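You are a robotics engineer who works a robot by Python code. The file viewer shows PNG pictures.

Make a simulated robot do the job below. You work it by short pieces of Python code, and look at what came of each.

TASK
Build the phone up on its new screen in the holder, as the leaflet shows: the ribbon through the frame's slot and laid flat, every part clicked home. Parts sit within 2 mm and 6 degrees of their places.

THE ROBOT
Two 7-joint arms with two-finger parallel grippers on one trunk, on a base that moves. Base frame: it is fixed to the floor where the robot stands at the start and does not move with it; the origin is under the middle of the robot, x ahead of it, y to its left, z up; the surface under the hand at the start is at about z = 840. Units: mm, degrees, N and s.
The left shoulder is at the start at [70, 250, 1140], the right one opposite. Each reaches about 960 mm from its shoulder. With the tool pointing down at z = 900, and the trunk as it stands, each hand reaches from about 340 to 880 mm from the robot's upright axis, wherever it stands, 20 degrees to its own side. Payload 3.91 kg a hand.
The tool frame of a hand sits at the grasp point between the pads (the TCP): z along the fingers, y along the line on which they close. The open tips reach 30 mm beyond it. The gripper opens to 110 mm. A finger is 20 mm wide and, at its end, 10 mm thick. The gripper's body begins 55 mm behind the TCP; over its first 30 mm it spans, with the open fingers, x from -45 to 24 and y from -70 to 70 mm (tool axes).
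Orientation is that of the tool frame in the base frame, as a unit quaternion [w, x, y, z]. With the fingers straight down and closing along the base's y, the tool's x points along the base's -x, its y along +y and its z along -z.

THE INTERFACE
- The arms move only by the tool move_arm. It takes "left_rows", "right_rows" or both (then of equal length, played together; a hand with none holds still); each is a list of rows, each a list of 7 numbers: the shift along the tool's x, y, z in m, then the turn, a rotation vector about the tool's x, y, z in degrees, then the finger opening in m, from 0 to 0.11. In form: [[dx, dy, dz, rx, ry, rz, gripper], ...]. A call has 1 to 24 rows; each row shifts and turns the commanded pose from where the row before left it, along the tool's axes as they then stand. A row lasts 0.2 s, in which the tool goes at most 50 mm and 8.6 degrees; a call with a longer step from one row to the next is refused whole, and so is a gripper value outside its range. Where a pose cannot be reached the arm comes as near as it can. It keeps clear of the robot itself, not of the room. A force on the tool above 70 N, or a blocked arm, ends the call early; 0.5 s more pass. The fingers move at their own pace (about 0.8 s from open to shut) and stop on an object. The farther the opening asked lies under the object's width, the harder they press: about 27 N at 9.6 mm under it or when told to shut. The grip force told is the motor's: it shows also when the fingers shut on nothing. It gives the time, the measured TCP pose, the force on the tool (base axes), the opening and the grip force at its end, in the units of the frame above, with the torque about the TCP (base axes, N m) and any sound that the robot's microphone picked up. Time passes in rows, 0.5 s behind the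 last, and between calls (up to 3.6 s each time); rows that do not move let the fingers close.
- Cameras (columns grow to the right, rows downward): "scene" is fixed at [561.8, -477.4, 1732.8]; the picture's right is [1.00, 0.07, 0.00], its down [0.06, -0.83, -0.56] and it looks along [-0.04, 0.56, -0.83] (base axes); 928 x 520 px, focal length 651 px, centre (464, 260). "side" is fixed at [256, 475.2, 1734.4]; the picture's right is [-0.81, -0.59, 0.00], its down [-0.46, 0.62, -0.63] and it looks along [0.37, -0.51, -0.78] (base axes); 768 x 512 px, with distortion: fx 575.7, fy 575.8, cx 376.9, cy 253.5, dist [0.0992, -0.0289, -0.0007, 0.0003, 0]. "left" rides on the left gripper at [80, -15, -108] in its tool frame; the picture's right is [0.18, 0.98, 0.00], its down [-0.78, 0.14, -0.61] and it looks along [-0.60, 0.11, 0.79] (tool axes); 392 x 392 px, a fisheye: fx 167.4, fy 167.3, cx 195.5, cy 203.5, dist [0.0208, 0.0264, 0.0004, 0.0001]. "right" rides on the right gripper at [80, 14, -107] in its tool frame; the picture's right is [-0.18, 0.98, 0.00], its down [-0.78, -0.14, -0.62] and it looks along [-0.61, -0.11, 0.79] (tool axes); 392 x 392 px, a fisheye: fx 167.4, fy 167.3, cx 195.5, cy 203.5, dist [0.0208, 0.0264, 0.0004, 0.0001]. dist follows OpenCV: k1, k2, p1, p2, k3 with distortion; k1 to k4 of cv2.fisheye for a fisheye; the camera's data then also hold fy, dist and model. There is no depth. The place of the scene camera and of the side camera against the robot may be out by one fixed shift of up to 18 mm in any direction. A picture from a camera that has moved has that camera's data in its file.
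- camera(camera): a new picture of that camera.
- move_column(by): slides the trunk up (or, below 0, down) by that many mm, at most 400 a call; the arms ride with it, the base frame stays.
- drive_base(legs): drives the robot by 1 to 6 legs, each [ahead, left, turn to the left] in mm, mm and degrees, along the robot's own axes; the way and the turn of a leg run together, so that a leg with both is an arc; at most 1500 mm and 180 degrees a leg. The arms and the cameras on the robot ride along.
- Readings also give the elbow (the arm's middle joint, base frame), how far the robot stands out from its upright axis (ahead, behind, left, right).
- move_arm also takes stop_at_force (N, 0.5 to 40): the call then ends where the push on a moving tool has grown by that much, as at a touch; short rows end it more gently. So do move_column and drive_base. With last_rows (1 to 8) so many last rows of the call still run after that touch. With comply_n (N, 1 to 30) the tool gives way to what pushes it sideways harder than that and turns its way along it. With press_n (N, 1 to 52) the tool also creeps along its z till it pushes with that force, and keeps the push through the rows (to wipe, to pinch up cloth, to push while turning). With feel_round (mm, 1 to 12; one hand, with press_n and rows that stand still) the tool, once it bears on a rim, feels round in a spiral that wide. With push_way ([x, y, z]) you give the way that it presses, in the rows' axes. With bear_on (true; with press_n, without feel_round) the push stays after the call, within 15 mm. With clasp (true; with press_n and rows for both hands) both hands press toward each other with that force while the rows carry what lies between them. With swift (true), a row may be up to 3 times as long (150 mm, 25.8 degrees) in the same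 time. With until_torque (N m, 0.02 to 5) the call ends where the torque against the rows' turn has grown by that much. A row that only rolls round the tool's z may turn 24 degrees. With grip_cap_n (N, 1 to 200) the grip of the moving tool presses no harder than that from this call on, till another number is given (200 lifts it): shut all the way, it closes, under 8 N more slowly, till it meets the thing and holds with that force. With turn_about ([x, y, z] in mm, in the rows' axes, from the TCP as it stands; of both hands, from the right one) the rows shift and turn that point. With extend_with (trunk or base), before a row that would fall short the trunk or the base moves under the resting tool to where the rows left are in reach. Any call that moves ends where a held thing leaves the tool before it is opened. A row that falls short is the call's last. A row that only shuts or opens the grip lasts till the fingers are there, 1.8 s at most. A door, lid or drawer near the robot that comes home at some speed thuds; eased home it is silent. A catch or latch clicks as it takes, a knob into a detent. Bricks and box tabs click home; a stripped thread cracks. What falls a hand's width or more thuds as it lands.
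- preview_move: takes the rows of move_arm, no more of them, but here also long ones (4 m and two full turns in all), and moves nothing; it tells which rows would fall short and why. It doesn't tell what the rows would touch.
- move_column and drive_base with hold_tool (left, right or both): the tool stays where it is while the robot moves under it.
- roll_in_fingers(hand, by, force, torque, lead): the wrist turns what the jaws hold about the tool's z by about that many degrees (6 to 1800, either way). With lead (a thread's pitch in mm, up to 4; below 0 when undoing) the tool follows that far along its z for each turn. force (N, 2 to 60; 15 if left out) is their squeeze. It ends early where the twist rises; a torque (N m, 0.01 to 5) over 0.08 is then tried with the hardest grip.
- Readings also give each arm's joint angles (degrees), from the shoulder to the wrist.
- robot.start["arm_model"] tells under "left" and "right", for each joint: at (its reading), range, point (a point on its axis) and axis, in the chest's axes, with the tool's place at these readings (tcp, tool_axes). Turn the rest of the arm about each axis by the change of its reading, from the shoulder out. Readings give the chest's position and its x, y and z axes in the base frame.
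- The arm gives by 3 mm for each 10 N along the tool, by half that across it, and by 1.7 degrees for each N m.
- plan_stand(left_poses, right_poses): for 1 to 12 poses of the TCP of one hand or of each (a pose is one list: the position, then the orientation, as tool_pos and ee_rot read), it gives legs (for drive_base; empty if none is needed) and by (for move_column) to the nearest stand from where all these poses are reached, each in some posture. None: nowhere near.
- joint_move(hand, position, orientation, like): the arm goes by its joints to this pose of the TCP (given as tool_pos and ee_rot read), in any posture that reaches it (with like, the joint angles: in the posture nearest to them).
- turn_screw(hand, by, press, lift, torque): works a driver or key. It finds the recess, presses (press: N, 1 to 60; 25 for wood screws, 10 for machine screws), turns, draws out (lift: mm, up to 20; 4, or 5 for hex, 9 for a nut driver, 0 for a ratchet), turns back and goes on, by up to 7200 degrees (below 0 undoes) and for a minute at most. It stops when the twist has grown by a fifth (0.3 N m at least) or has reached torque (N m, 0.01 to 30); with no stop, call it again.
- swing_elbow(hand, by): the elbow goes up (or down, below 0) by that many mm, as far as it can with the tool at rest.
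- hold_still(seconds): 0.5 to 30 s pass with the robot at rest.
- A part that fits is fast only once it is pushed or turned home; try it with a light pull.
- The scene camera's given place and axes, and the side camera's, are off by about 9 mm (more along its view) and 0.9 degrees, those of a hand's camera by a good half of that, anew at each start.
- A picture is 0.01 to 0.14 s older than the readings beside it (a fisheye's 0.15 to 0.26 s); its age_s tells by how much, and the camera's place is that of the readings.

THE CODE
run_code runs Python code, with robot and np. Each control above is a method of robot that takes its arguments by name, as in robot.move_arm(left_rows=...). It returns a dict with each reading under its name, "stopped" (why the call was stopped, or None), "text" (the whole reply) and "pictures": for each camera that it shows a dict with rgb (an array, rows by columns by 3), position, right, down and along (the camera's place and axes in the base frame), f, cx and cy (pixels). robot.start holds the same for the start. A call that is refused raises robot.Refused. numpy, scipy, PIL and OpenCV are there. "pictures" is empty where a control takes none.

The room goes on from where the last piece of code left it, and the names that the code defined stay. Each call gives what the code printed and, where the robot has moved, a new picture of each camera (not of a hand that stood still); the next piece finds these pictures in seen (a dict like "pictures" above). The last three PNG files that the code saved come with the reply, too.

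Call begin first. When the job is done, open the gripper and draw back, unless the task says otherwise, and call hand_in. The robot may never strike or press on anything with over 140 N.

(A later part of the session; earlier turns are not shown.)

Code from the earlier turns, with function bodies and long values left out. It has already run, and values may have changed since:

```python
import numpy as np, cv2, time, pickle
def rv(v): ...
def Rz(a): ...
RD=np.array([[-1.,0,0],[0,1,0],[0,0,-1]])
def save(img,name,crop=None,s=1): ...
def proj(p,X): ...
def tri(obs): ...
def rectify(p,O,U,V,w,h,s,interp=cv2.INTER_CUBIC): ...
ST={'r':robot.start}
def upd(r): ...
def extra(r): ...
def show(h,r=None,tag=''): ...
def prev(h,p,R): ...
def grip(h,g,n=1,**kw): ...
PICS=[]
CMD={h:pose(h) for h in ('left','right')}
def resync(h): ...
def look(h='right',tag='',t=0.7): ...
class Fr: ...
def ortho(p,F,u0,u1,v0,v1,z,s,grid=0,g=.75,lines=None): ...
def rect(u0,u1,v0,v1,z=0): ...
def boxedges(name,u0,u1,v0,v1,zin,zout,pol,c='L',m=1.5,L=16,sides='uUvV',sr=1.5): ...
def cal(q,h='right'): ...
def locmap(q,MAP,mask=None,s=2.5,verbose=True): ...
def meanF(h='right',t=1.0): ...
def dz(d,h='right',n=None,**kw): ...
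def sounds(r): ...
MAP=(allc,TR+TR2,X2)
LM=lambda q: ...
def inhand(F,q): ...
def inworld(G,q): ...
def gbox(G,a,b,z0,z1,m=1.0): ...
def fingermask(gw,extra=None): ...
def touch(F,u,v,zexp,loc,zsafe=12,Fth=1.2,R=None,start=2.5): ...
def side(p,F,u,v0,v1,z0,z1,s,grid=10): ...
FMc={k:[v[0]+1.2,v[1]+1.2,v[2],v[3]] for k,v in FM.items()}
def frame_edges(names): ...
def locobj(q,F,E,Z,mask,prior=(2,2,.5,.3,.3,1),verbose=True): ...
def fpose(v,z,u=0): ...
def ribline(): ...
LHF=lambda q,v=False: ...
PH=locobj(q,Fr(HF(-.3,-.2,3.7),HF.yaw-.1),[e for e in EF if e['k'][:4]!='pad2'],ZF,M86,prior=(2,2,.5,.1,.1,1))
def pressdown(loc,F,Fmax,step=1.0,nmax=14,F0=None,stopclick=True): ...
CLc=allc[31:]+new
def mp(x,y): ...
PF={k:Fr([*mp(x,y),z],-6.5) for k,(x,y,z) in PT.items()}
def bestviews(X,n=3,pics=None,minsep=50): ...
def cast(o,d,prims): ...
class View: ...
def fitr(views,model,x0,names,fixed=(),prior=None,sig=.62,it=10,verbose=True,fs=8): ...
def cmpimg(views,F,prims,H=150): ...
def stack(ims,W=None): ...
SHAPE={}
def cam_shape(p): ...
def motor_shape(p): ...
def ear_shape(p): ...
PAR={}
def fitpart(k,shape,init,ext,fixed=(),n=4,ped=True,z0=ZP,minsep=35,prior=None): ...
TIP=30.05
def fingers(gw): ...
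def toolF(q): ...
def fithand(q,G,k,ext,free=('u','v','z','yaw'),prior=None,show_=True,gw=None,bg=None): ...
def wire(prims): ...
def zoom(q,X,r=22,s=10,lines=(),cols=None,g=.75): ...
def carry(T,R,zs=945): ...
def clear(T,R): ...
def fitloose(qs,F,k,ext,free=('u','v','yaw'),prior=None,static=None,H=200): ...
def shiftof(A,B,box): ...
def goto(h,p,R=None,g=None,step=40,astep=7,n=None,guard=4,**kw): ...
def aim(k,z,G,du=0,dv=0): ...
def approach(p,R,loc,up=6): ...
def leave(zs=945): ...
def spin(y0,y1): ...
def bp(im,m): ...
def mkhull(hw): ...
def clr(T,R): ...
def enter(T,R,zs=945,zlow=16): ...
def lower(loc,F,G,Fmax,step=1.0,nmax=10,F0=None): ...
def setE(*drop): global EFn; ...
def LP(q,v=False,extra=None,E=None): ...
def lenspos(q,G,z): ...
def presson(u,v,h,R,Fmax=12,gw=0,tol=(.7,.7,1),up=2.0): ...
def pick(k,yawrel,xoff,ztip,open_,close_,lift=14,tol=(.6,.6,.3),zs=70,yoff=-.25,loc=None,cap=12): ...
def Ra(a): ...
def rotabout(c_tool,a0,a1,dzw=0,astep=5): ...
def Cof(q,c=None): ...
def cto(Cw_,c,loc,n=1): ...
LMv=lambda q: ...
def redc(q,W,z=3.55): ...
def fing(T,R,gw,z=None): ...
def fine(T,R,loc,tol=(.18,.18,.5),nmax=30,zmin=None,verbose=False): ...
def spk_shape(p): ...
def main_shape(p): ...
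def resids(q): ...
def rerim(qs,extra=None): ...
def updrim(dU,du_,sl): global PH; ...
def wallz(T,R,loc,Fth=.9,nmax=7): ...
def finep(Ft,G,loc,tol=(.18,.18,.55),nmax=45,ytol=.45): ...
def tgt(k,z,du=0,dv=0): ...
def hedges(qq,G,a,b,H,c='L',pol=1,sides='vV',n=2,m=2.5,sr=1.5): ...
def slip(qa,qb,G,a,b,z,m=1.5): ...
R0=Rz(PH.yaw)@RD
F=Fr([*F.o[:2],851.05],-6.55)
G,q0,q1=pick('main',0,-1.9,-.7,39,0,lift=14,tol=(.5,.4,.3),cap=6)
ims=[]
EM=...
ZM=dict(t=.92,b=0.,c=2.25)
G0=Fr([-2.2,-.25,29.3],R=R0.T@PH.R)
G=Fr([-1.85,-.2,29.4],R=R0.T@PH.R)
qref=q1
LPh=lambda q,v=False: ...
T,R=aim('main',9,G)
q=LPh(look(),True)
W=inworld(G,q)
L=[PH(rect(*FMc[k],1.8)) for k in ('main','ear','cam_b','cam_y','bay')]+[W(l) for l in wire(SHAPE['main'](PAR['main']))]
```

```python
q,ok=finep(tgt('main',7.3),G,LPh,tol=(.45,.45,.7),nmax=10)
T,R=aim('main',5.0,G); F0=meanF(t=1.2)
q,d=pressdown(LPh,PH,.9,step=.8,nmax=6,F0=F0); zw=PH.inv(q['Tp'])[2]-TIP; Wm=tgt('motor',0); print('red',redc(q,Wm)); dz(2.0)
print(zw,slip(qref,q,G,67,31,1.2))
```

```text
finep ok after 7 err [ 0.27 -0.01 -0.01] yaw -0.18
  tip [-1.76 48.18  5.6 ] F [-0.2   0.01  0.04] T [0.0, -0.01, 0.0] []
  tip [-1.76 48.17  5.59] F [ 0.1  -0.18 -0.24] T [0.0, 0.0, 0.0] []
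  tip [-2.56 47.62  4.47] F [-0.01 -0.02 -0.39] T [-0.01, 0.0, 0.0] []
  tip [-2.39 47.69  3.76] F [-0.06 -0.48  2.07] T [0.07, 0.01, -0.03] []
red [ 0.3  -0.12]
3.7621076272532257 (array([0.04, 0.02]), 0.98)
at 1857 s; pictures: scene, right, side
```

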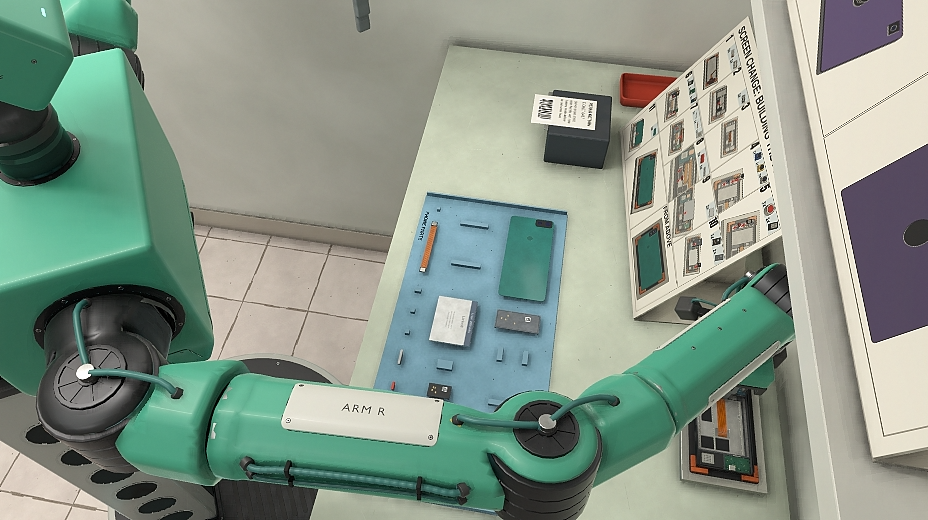

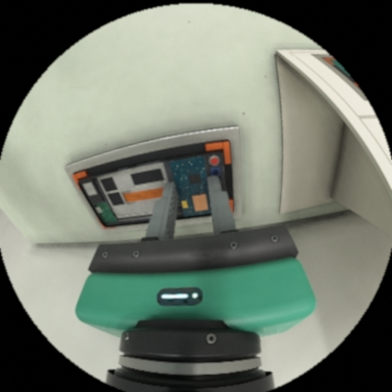

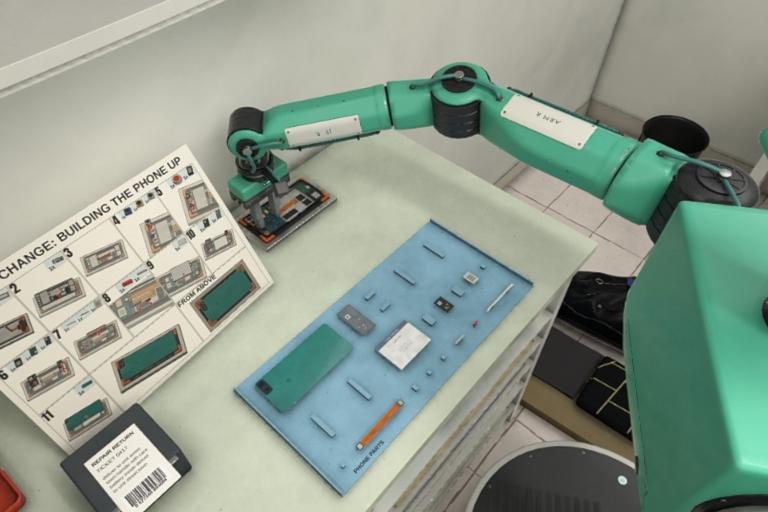

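```python
q,ok=finep(tgt('main',zw+.6+.65),G,LPh,tol=(.22,.15,.55),nmax=70,ytol=.25)
print('F',meanF(t=1)-F0,slip(qref,q,G,67,31,1.2))
if ok:
    r=grip('right',36,n=2); print(sounds(r)); q1=LP(look(),True)
    dz(8,n=2); goto('right',CMD['right'][0]+PH.R@[20,-8,0],g=56,step=8); q2=LP(look(),True)
    Wk=tgt('main',0); L=[Wk(l) for l in wire(SHAPE['main'](PAR['main']))]
    save(stack([np.hstack([zoom(q,Wk(0,0,1.5),r=48,s=5,lines=L), zoom(q,Wk(0,0,1.5),r=48,s=5)]) for q in (q1,q2)]),'a.png')
    for qq in (q1,q2): locobj(qq,Wk,EM[-8:],ZM,fingermask(qq['gw']),prior=(2,2,.05,.02,.02,1))
```

```text
finep ok after 12 err [-0.04  0.06 -0.45] yaw -0.16
F [ 0.03 -0.27 -0.17] (array([0.03, 0.02]), 0.98)
[]
 LP [-1.57 48.21 35.08] (25, 10) res 0.087 off [ 0.75 -0.78  0.35]
 LP [18.5  39.48 42.78] (34, 15) res 0.076 off [0.37 0.3  1.02]
 obj n,res (8, 0.15239377202116702) shift [ 0.37 -0.3   0.01] rot [ 0.   -0.    0.01]
 obj n,res (8, 0.1058286529157099) shift [ 0.18 -0.15  0.  ] rot [ 0.   -0.    0.18]
at 1886 s; pictures: scene, right, side, a.png
```

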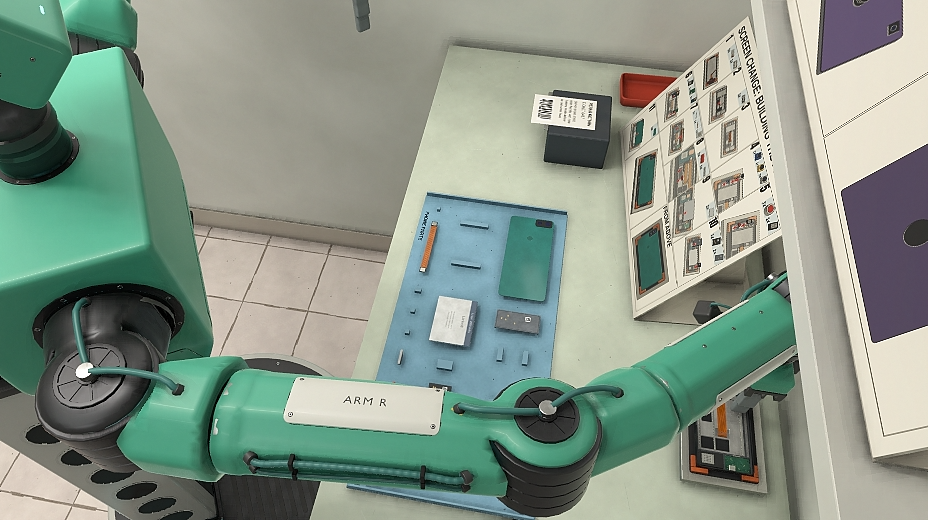

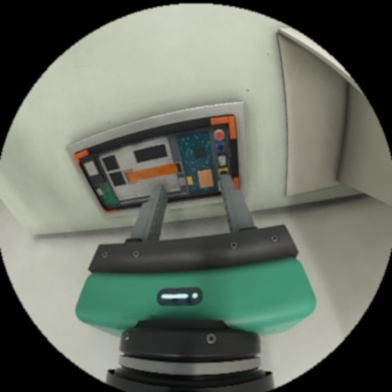

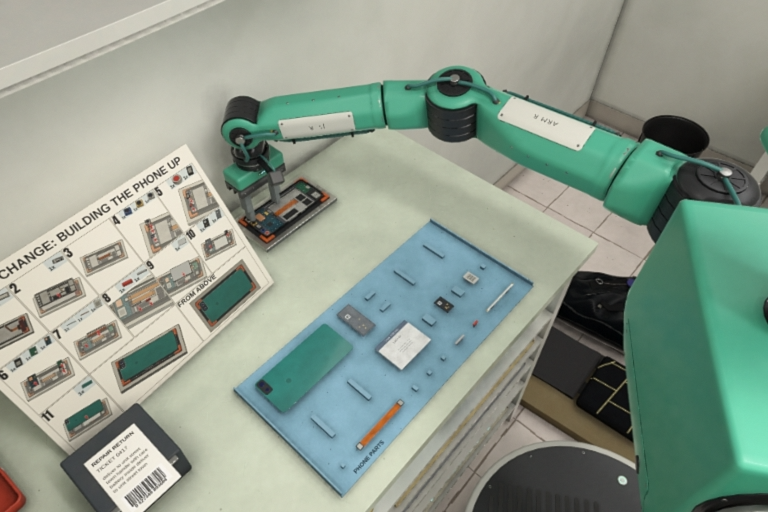

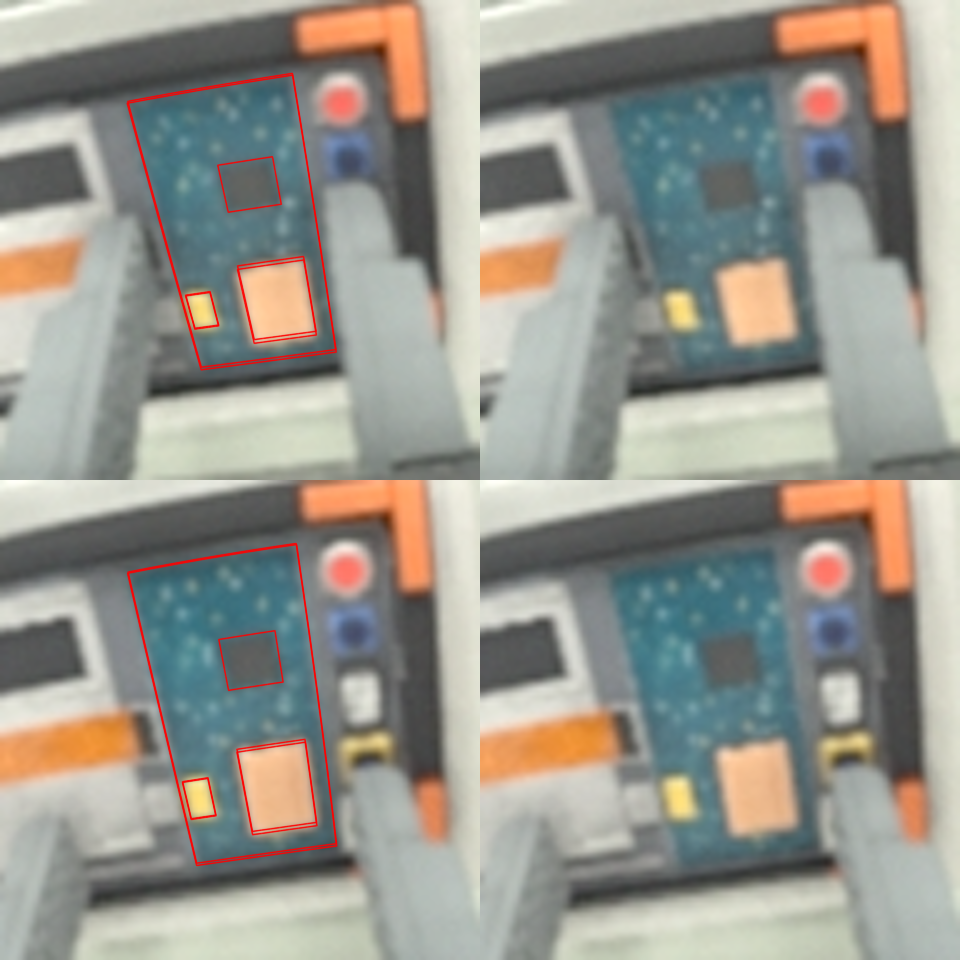

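```python
q=presson(-5.5,48,1.3,R0,Fmax=10,up=3)
goto('right',CMD['right'][0]+PH.R@[28,-20,8],g=60,step=10); q2=LP(look(),True)
save(np.hstack([zoom(q2,Wk(0,0,1.5),r=48,s=5,lines=L), zoom(q2,Wk(0,0,1.5),r=48,s=5)]),'a.png')
locobj(q2,Wk,EM[-8:],ZM,fingermask(q2['gw']),prior=(2,2,.05,.02,.02,1))
```

```text
tip [-5.08 47.93  3.88] F [ 0.06  0.2  -0.27] T [-0.02, 0.01, -0.03] []
  tip [-5.91 47.4   2.8 ] F [-0.12 -0.06 -0.28] T [0.0, 0.04, -0.01] []
  tip [-5.8  47.42  1.24] F [ 0.    0.27 -0.32] T [0.01, 0.0, 0.01] []
  tip [-5.86 47.89  0.71] F [-0.24 -0.27  0.83] T [-0.01, -0.02, -0.01] []
  tip [-5.88 47.87  0.65] F [-0.25  0.17  2.36] T [0.03, 0.02, 0.04] ['heard: snap']
 LP [22.07 27.87 47.35] (32, 16) res 0.089 off [ 0.64 -0.6  -0.4 ]
 obj n,res (8, 0.11484897775307684) shift [ 0.01 -0.25  0.  ] rot [ 0. -0. -0.]
at 1905 s; pictures: scene, right, side, a.png
```

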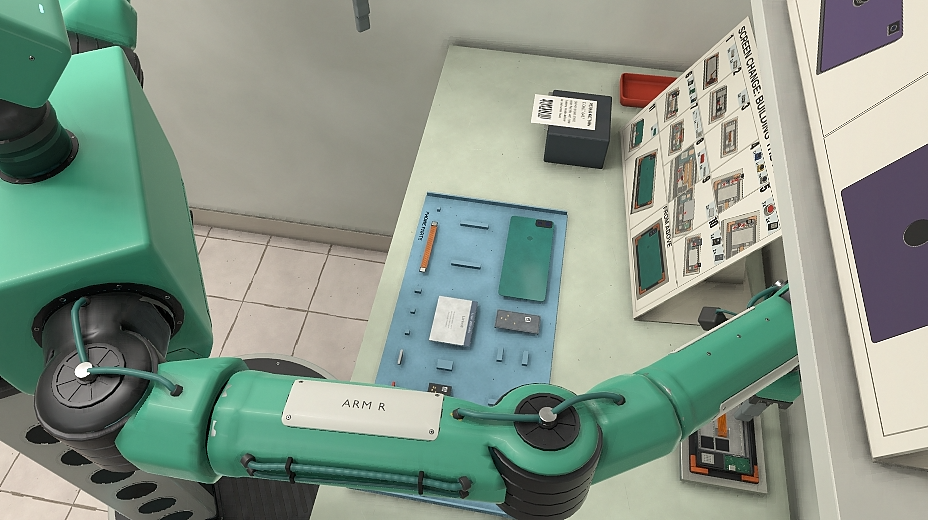

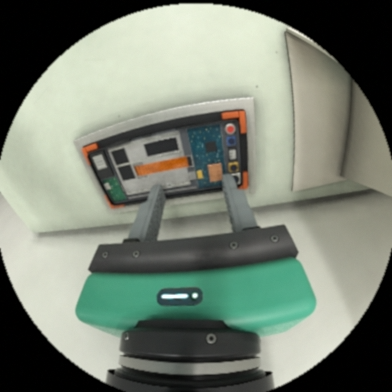

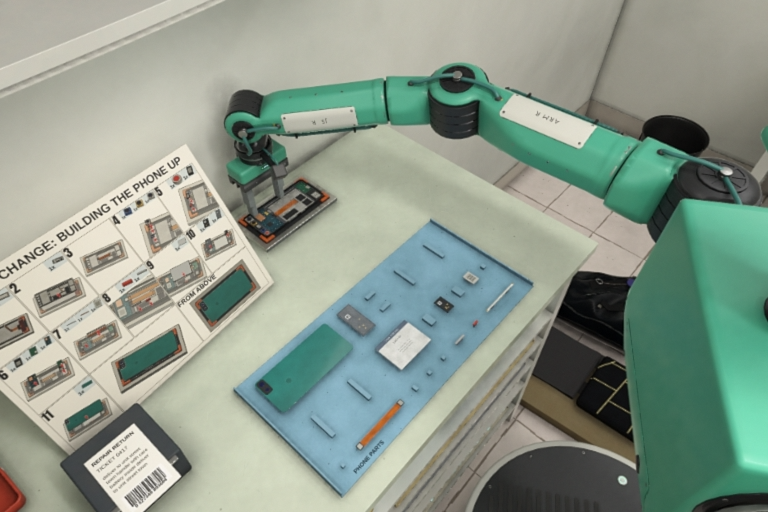

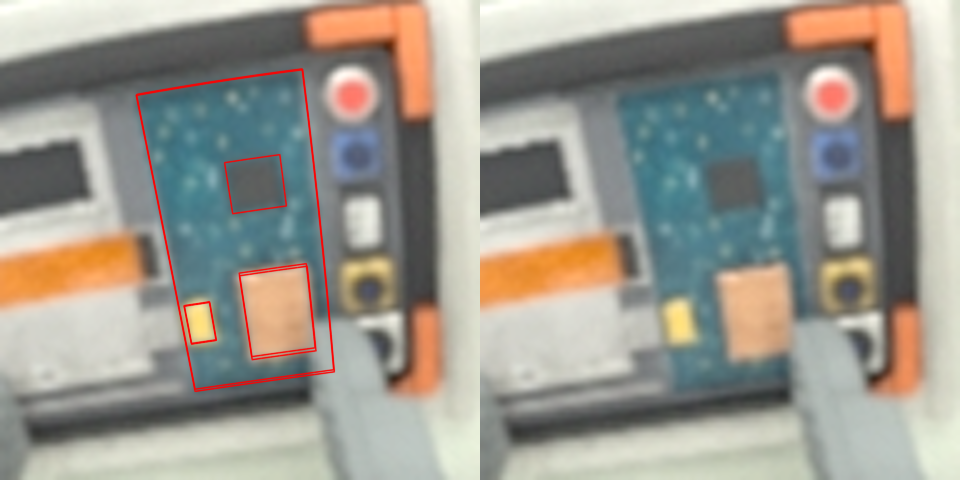

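```python
leave()
rows=[]
for k,(a,b) in (('coax',(10,52)),('flex',(12,62))):
    F=PF[k]; 
    idx=sorted(set(bestviews(F.o,3,minsep=35)+bestviews(F(0,35,0),2,minsep=35)+bestviews(F(0,-35,0),2,minsep=35))); print(k,[(i,F.inv(CLc[i]['position']).round()) for i in idx])
    save(np.vstack([ortho(CLc[i],F,-a,a,-b,b,0,9,grid=5) for i in idx]),{'coax':'a.png','flex':'b.png'}[k])
rows=[]
for k,(a,b) in (('shield',(18,16)),('vol',(10,20)),('pow',(10,16))):
    F=PF[k]; idx=bestviews(F.o,4,minsep=30); print(k,[(i,F.inv(CLc[i]['position']).round()) for i in idx])
    rows.append(np.hstack([ortho(CLc[i],F,-a,a,-b,b,0,8,grid=5) for i in idx]))
save(stack(rows),'c.png')
```

```text
coax [(26, array([-17., 153.,  73.])), (27, array([57., 82., 74.])), (31, array([121., -40.,  74.])), (35, array([53.,  4., 74.]))]
flex [(9, array([70., 71., 73.])), (11, array([-19., 121.,  73.])), (12, array([-17.,  20.,  72.])), (20, array([94.,  8., 72.])), (21, array([39., 42., 72.])), (22, array([ 36., -54.,  72.]))]
shield [(28, array([-4., 33., 73.])), (32, array([49., 16., 72.])), (31, array([ 54., -39.,  74.])), (36, array([141., 167.,  75.]))]
vol [(34, array([ 56., -25.,  72.])), (24, array([58., 53., 70.])), (14, array([-17.,  77.,  70.]))]
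pow [(34, array([56., 22., 73.])), (26, array([-17.,  76.,  71.])), (35, array([ 52., -73.,  73.])), (24, array([ 57., 100.,  71.]))]
at 1911 s; pictures: scene, right, side, a.png, b.png, c.png
```

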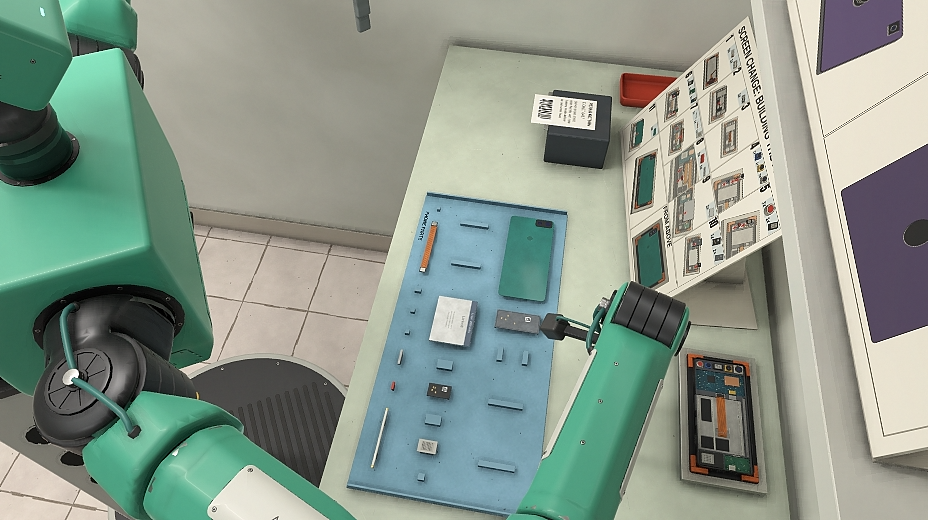

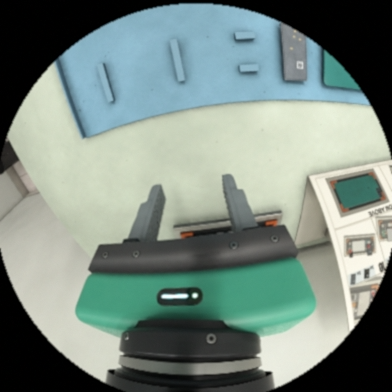

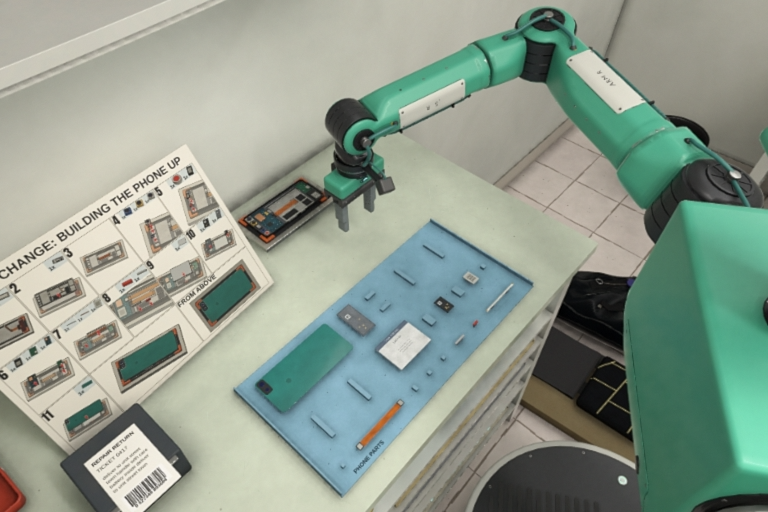

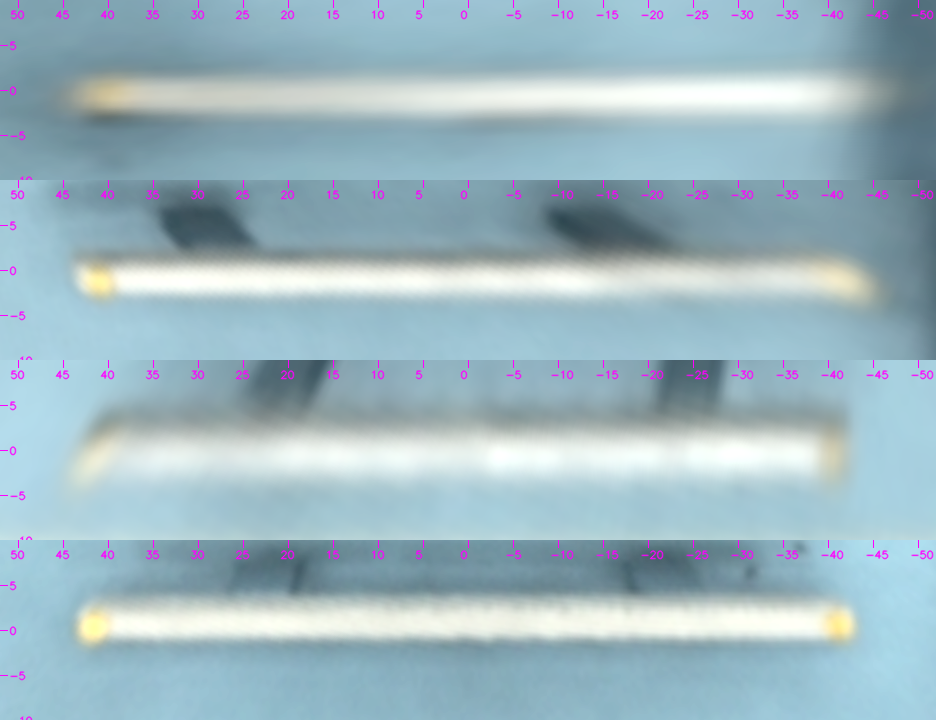

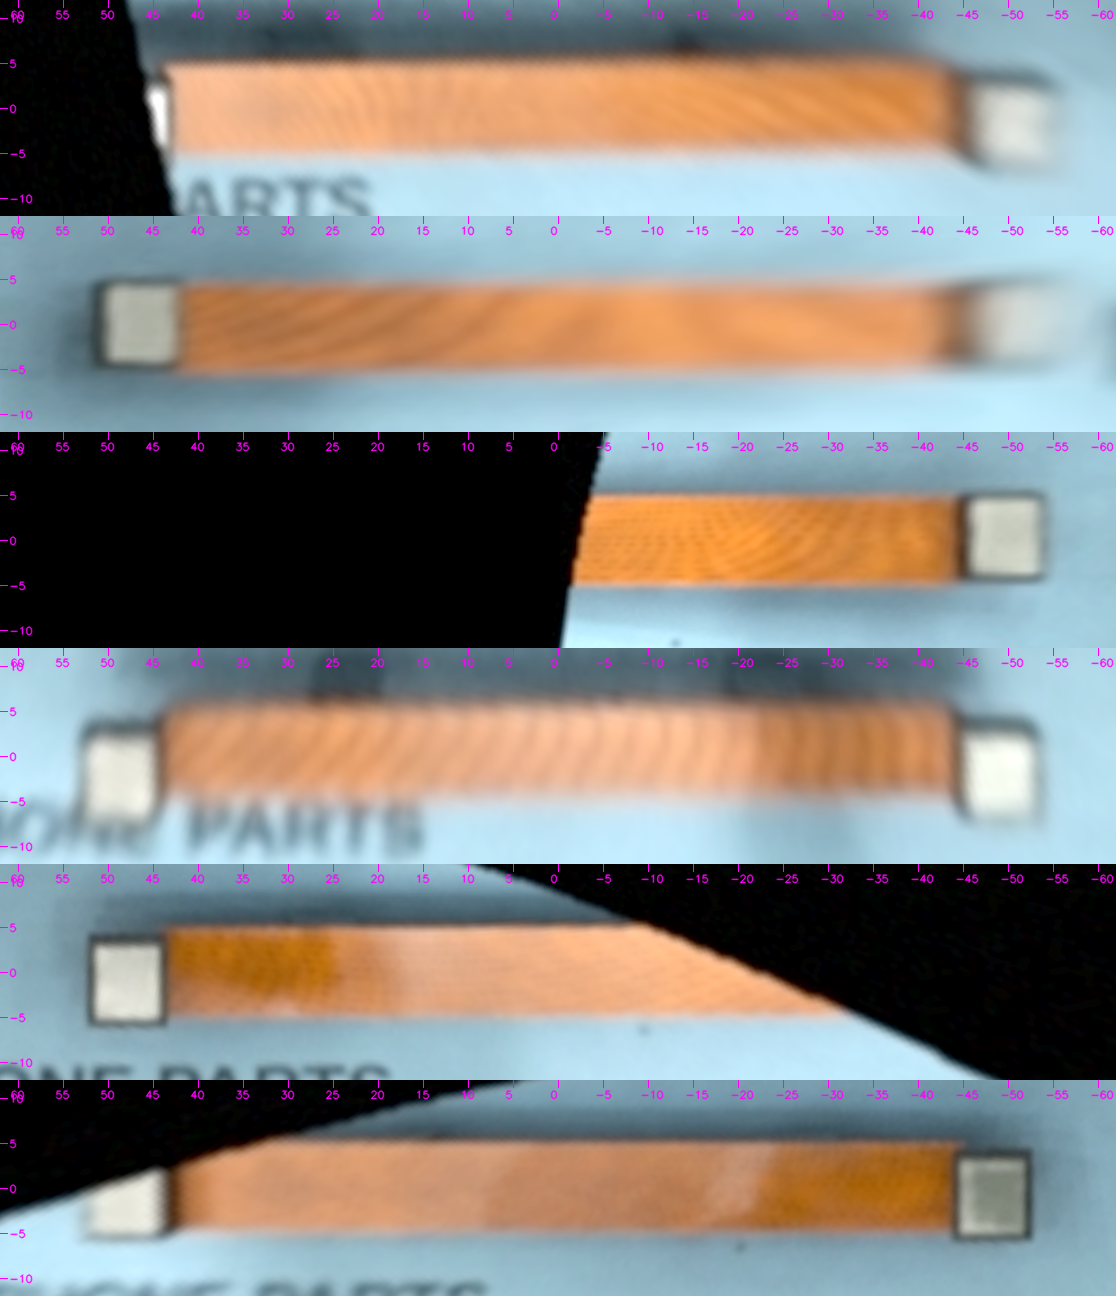

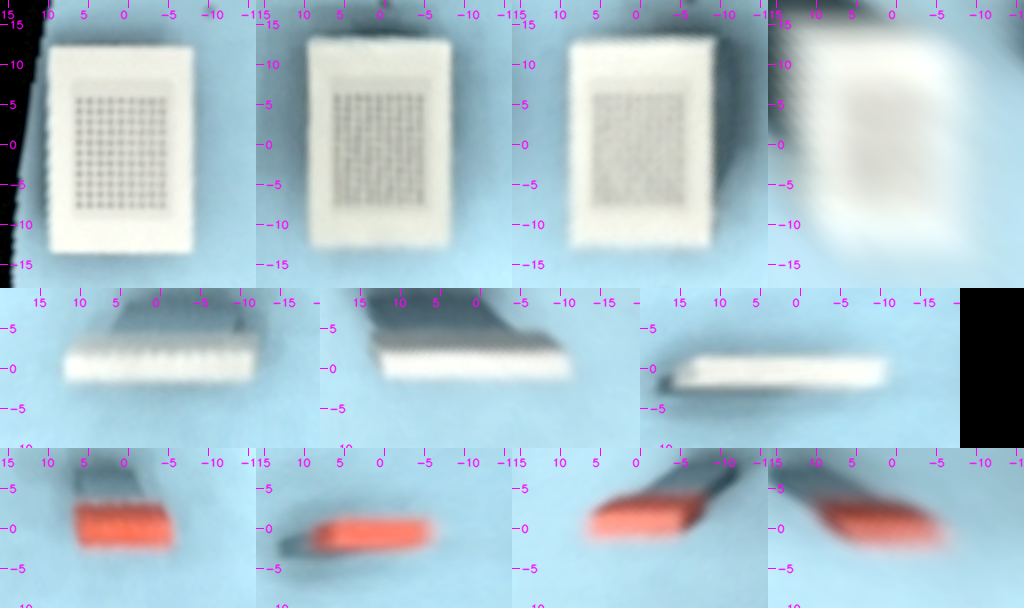

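```python
def coax_shape(p): return [('box',0,0,p['a'],p['b'],0,p['H']),('disc',0,p['e'],p['D'],p['H']),('disc',0,-p['e'],p['D'],p['H'])]
F=PF['coax']; 
for i in (35,27,26,31):
    for vv in (41.5,-41.3):
        im=rectify(CLc[i],F(6,vv+6,0),-F.R[:,1],-F.R[:,0],12,12,10).astype(float); r=im[...,0]-im[...,2]; r=np.clip(r-.6*r.max(),0,None); t=6-(np.arange(120)+.5)/10
        c=np.array([r.sum(1)@t,r.sum(0)@t])/r.sum(); print(i,vv,c+[0,vv],F.inv(CLc[i]['position']).round())
print(prev('right',F(-8,0,TIP+60),R0)); print(prev('right',F(-8,0,TIP-1),R0))
for a in (10,20,30):
  for s in (1,-1): print(a*s,prev('right',F(-8,0,TIP-1),Rz(-6.5)@rv([0,a*s,0])@RD))
print(ST['r']['text'])
```

```text
35 41.5 [ 0.36 41.49] [53.  4. 74.]
35 -41.3 [  0.53 -41.18] [53.  4. 74.]
27 41.5 [-1.3 40.9] [57. 82. 74.]
27 -41.3 [ -0.97 -41.31] [57. 82. 74.]
26 41.5 [-0.5  39.76] [-17. 153.  73.]
code139:6: RuntimeWarning: invalid value encountered in divide
  c=np.array([r.sum(1)@t,r.sum(0)@t])/r.sum(); print(i,vv,c+[0,vv],F.inv(CLc[i]['position']).round())
26 -41.3 [nan nan] [-17. 153.  73.]
31 41.5 [-0.24 41.  ] [121. -40.  74.]
31 -41.3 [ -0.23 -40.4 ] [121. -40.  74.]
right hand would fall short: row 10, 11, 12 (row 10: joint 4 at its end (1 is at the shoulder); short by 8.0 mm and 0.0 degrees; the last pose is in reach with the trunk moved by -200.0 mm; with extend_with the robot looks for a place from which the rows are in reach)
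right hand would fall short: row 11, 12 (row 11: joint 4 at its end (1 is at the shoulder); short by 28.0 mm and 0.0 degrees; the last pose is in reach with the trunk moved by 150.0 mm; with extend_with the robot looks for a place from which the rows are in reach)
10 right hand would fall short: row 12 (row 12: joint 4 at its end (1 is at the shoulder); short by 24.0 mm and 1.0 degrees; the last pose is in reach with the trunk moved by 50.0 mm; with extend_with the robot looks for a place from which the rows are in reach)
-10 right hand would fall short: row 10, 11, 12 (row 10: joint 4 at its end (1 is at the shoulder); short by 26.0 mm and 1.0 degrees; the last pose is in reach with the trunk moved by 150.0 mm; with extend_with the robot looks for a place from which the rows are in reach)
20 every row is in reach
-20 right hand would fall short: row 9, 10, 11, 12 (row 9: joint 4 at its end (1 is at the shoulder); short by 19.0 mm and 1.0 degrees; the last pose is in reach with the trunk moved by 150.0 mm; with extend_with the robot looks for a place from which the rows are in reach)
30 every row is in reach
-30 right hand would fall short: row 8, 9, 10, 11, 12 (row 8: joint 4 at its end (1 is at the shoulder); short by 8.0 mm and 1.0 degrees; the last pose is in reach with the trunk moved by 150.0 mm; with extend_with the robot looks for a place from which the rows are in reach)
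time_s: 1910.5
left_tool_pos: [328.7, 440.1, 1127.5]
left_ee_rot: [0.0, -0.341, 0.94, -0.003]
left_ft_force: [0.0, 1.1, 0.0]
left_wrist_torque: [-0.02, 0.03, 0.02]
left_gripper_width: 109.9
left_grasp_force: 0.1
left_joint angles: [145.0, 63.9, -125.5, 118.8, -63.6, 93.1, -116.7]
left_elbow: [-20.1, 570.5, 1288.1]
right_tool_pos: [745.9, -126.9, 943.1]
right_ee_rot: [-0.003, 0.06, 0.998, -0.002]
right_ft_force: [0.2, 0.3, 0.7]
right_wrist_torque: [0.0, 0.02, 0.02]
right_gripper_width: 59.4
right_grasp_force: 0.0
right_joint angles: [100.9, 58.0, -105.1, 99.9, -85.2, 83.5, -107.3]
right_elbow: [573.0, -454.3, 1176.4]
right joints allow a turn about the tool's z of: [280.0, -60.0]
trunk travel left (down, up): [-576.0, 364.0]
robot x, y, heading: [56.8, -51.5, 25.2]
stands out: [645.0, 290.0, 685.0, 658.0]
chest position: [66.3, -52.7, 1138.7]
chest axes: [[0.9063, 0.4226, -0.0036], [-0.4226, 0.9063, -0.0001], [0.0033, 0.0016, 1.0]]
at 1911 s; pictures: scene, side
```

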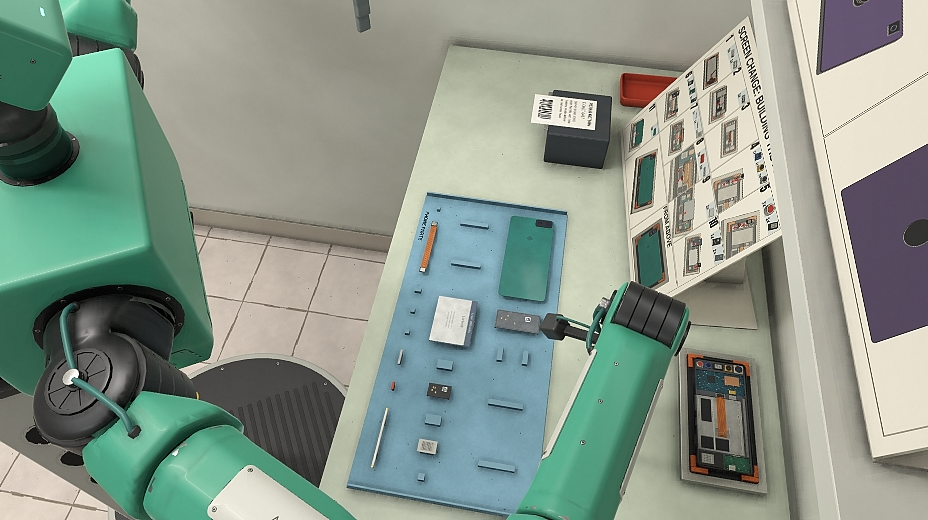

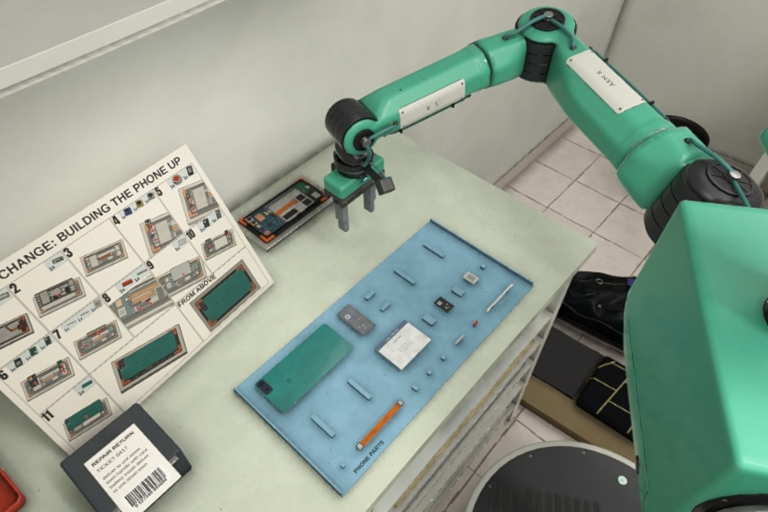

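```python
goto('right',[560,-150,945],R0,g=0,step=30)
r=upd(robot.move_column(by=180,hold_tool='right')); print(r['stopped'],extra(r)); resync('right'); resync('left'); show('right'); print(ST['r']['chest position'],ST['r']['right_elbow'])
print(prev('right',F(-8,0,TIP+30),R0)); print(prev('right',F(-8,0,TIP-2),R0))
```

```text
None []
 right p [ 556.6 -148.8  946.4] rot [-0.34  0.34 -6.88] F [0.9 0.1 0.2] w 0.0 g 0.2 |  
[65.3, -53.9, 1321.4] [556.6, -486.0, 1291.7]
every row is in reach
every row is in reach
at 1916 s; pictures: scene, right, left, side
```

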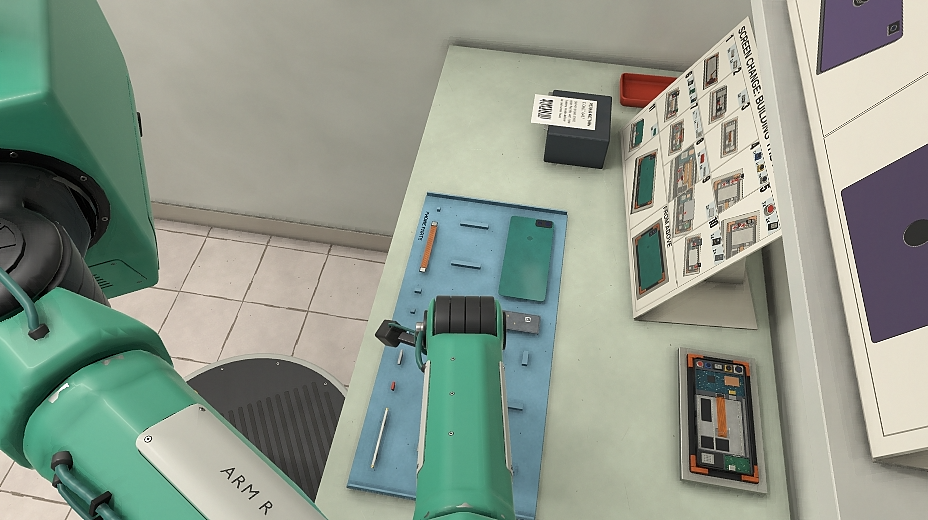

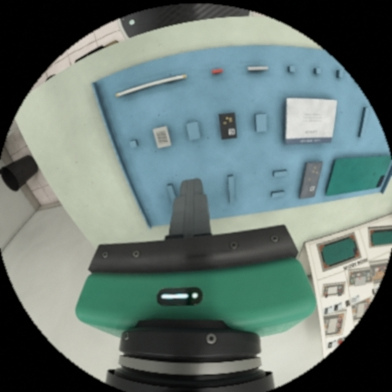

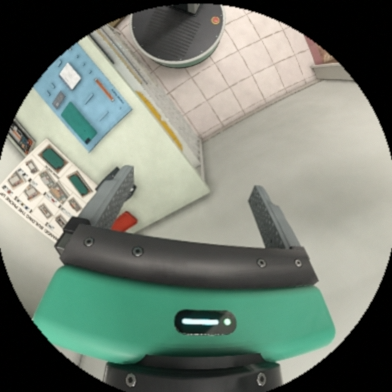

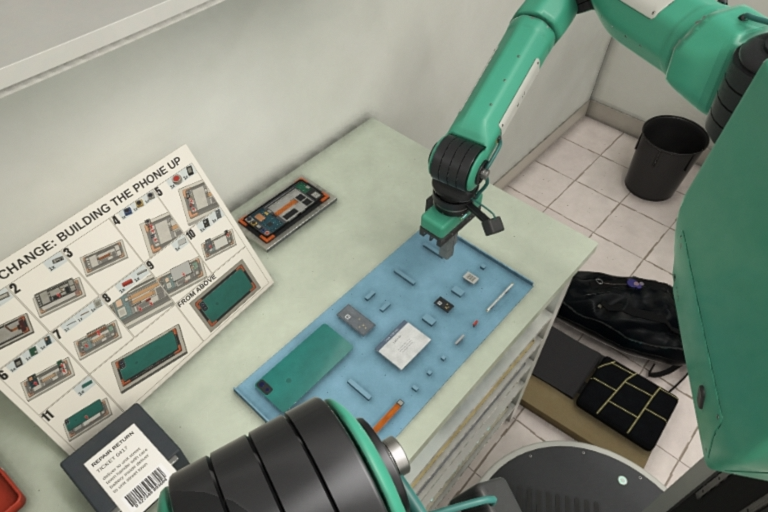

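```python
VC=[]
for u_ in (135,105,75,40,10):
    goto('right',F(u_,-5,TIP+16),R0,g=95 if u_<50 else 0,step=20); VC.append(locmap(look(t=1.0),MAP))
save(np.vstack([ortho(p_,F,-8,8,-52,52,0,9,grid=5) for p_ in VC]),'a.png')
def blob(q,F,u,v,z,hw=5,ch=(1,0,-1),th=.55):
    im=rectify(q,F(u+hw,v+hw,z),-F.R[:,1],-F.R[:,0],2*hw,2*hw,10).astype(float); r=im@np.array(ch,float); r=r-np.median(r); r=np.clip(r-th*r.max(),0,None); t=hw-(np.arange(r.shape[0])+.5)/10
    return np.array([u,v])+np.array([r.sum(1)@t,r.sum(0)@t])/r.sum()
for vv in (41.3,-41.3):
    obs=[]
    for p_ in VC+[CLc[35]]:
        b=blob(p_,F,0,vv,0); obs.append((p_,proj(p_,F(*b,0)))); print(b,F.inv(p_['position']).round())
    X,e=tri(obs)[:2]; print('tri',F.inv(X),X,e)
```

```text
loc n 54 med 0.27 Tp [ 578.04 -187.92  897.18] corr [-0.25  0.65 -0.23  0.02 -0.02  0.01] cmd-Tp [ 0.17 -0.54  2.27]
 loc n 65 med 0.24 Tp [ 549.14 -184.05  898.77] corr [-0.41  0.78  0.36 -0.    0.02 -0.02] cmd-Tp [-0.73 -1.02  0.68]
 loc n 48 med 0.23 Tp [ 520.17 -180.91  898.1 ] corr [ 0.58  0.86  0.44  0.01 -0.01 -0.02] cmd-Tp [-1.57 -0.76  1.35]
 loc n 23 med 0.43 Tp [ 485.5  -176.28  898.4 ] corr [-0.37  0.5   0.4   0.03  0.    0.  ] cmd-Tp [-1.68 -1.43  1.05]
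 loc n 17 med 0.56 Tp [ 455.26 -172.46  899.13] corr [-0.07  1.46  0.08  0.04  0.   -0.02] cmd-Tp [-1.25 -1.85  0.32]
[-0.22 41.14] [ 46.  13. 157.]
[-0.19 41.13] [ 17.  13. 159.]
[-0.22 41.15] [-12.  13. 158.]
[-0.28 40.75] [-47.  14. 159.]
[-0.23 40.51] [-77.  14. 159.]
[ 0.37 41.47] [53.  4. 74.]
tri [-0.12 41.08 -0.26] [ 449.17 -127.38  853.14] [0.22, 0.15, 0.15, 0.31, 0.5, 1.16]
[ -0.25 -40.61] [ 46.  13. 157.]
[ -0.24 -40.39] [ 17.  13. 159.]
[ -0.27 -40.16] [-12.  13. 158.]
[ -0.32 -39.68] [-47.  14. 159.]
[ -0.4  -40.04] [-77.  14. 159.]
[  0.55 -41.14] [53.  4. 74.]
tri [ -0.13 -40.53  -0.52] [ 439.93 -208.47  852.88] [0.39, 0.18, 0.22, 0.63, 0.27, 1.84]
at 1926 s; pictures: scene, right, side, a.png
```

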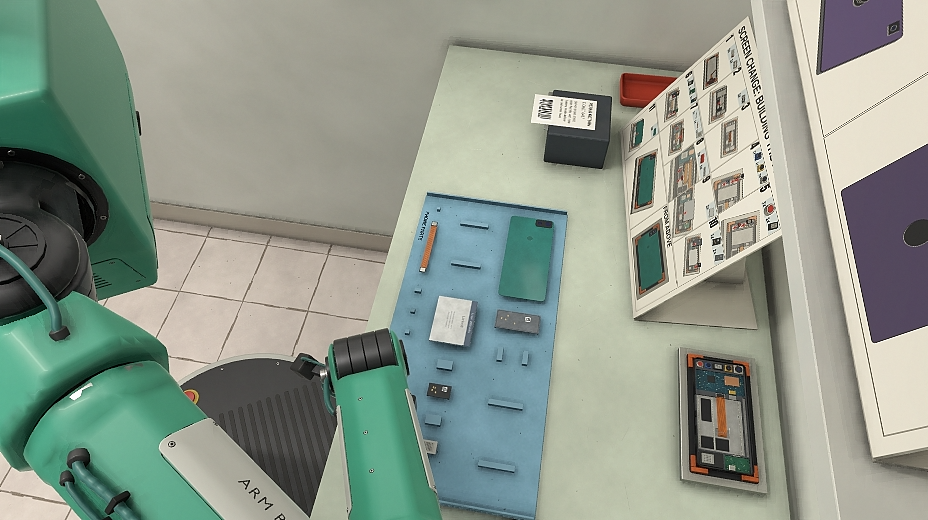

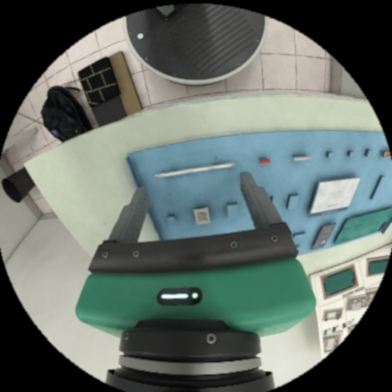

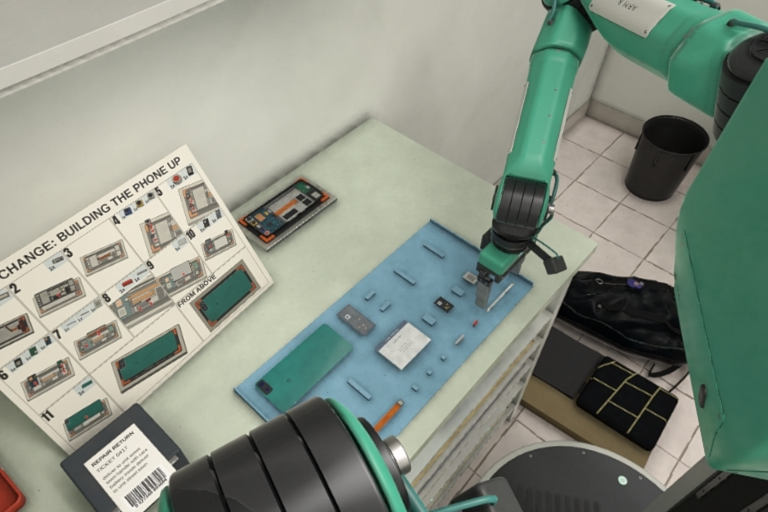

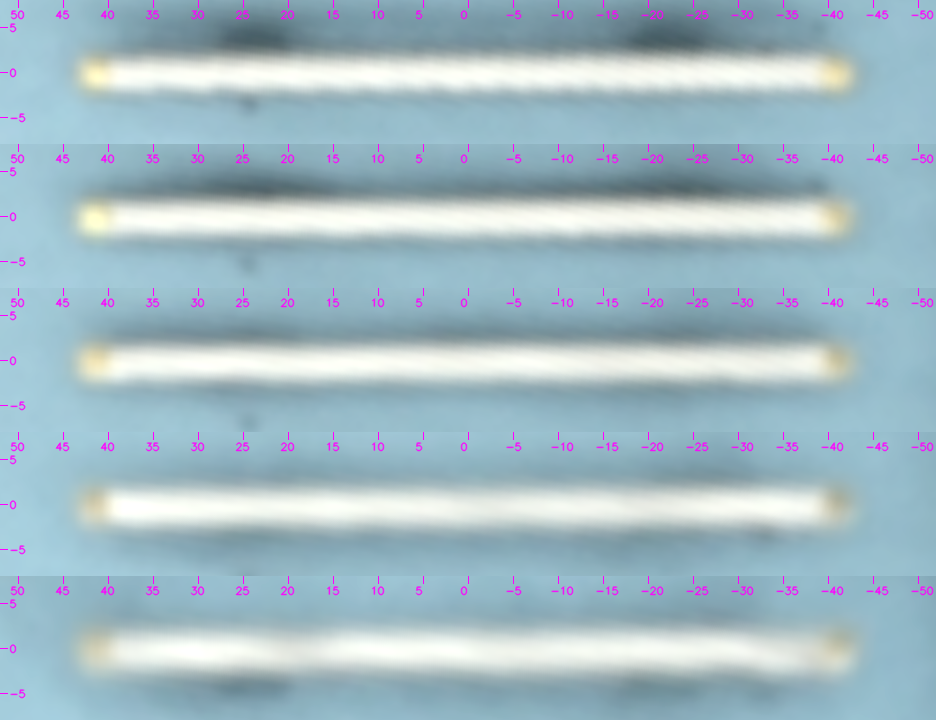

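```python
Fc=Fr([*F(-.2,.3,0)[:2],851.05],-6.5); PF['coax']=Fc
goto('right',Fc(-7,0,TIP+12),R0,g=0,step=10,n=5); q=locmap(look(t=1.2),MAP)
goto('right',CMD['right'][0]+Fc(-7,0,TIP+5.5)-q['Tp'],step=4); q=locmap(look(t=1.2),MAP); print(Fc.inv(q['Tp'])-[0,0,TIP])
LMv=lambda q:locmap(q,MAP)
q,d=pressdown(LMv,Fc,.7,step=.8,nmax=8); qt=q
dz(d+3,n=2); grip('right',94,n=5); q=locmap(look(t=1.2),MAP); print(Fc.inv(q['Tp'])-[0,0,TIP],blob(q,Fc,0,41,2.2),blob(q,Fc,0,-41,2.2))
```

```text
loc n 13 med 0.21 Tp [ 437.83 -165.62  893.43] corr [ 0.04  0.19  0.12  0.03 -0.   -0.04] cmd-Tp [-0.31 -1.48 -0.33]
 loc n 6 med 0.19 Tp [ 437.24 -167.71  885.86] corr [ 0.36  1.14  0.91  0.03 -0.01  0.  ] cmd-Tp [-0.03 -0.87  0.41]
[-7.21 -0.63  4.76]
 loc n 11 med 0.76 Tp [ 436.87 -167.67  885.28] corr [-0.28  0.41  0.27  0.02 -0.01 -0.02] cmd-Tp [ 0.35 -0.91  0.19]
  tip [-7.59 -0.64  4.18] F [ 0.02  0.06 -0.03] T [-0.01, -0.01, 0.0] []
 loc n 10 med 0.7 Tp [ 437.56 -167.69  884.86] corr [-0.08  0.5   0.15  0.01 -0.   -0.01] cmd-Tp [-0.35 -0.89 -0.19]
  tip [-6.89 -0.58  3.76] F [-1.21  0.28  1.62] T [0.03, 0.01, 0.0] []
 loc n 8 med 0.56 Tp [ 437.54 -167.76  888.27] corr [ 0.21  1.17  0.4   0.03 -0.01  0.01] cmd-Tp [-0.32 -0.82  1.  ]
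[-6.91 -0.65  7.17] [ 0.6  40.17] [  0.17 -40.99]
at 1940 s; pictures: scene, right, side
```

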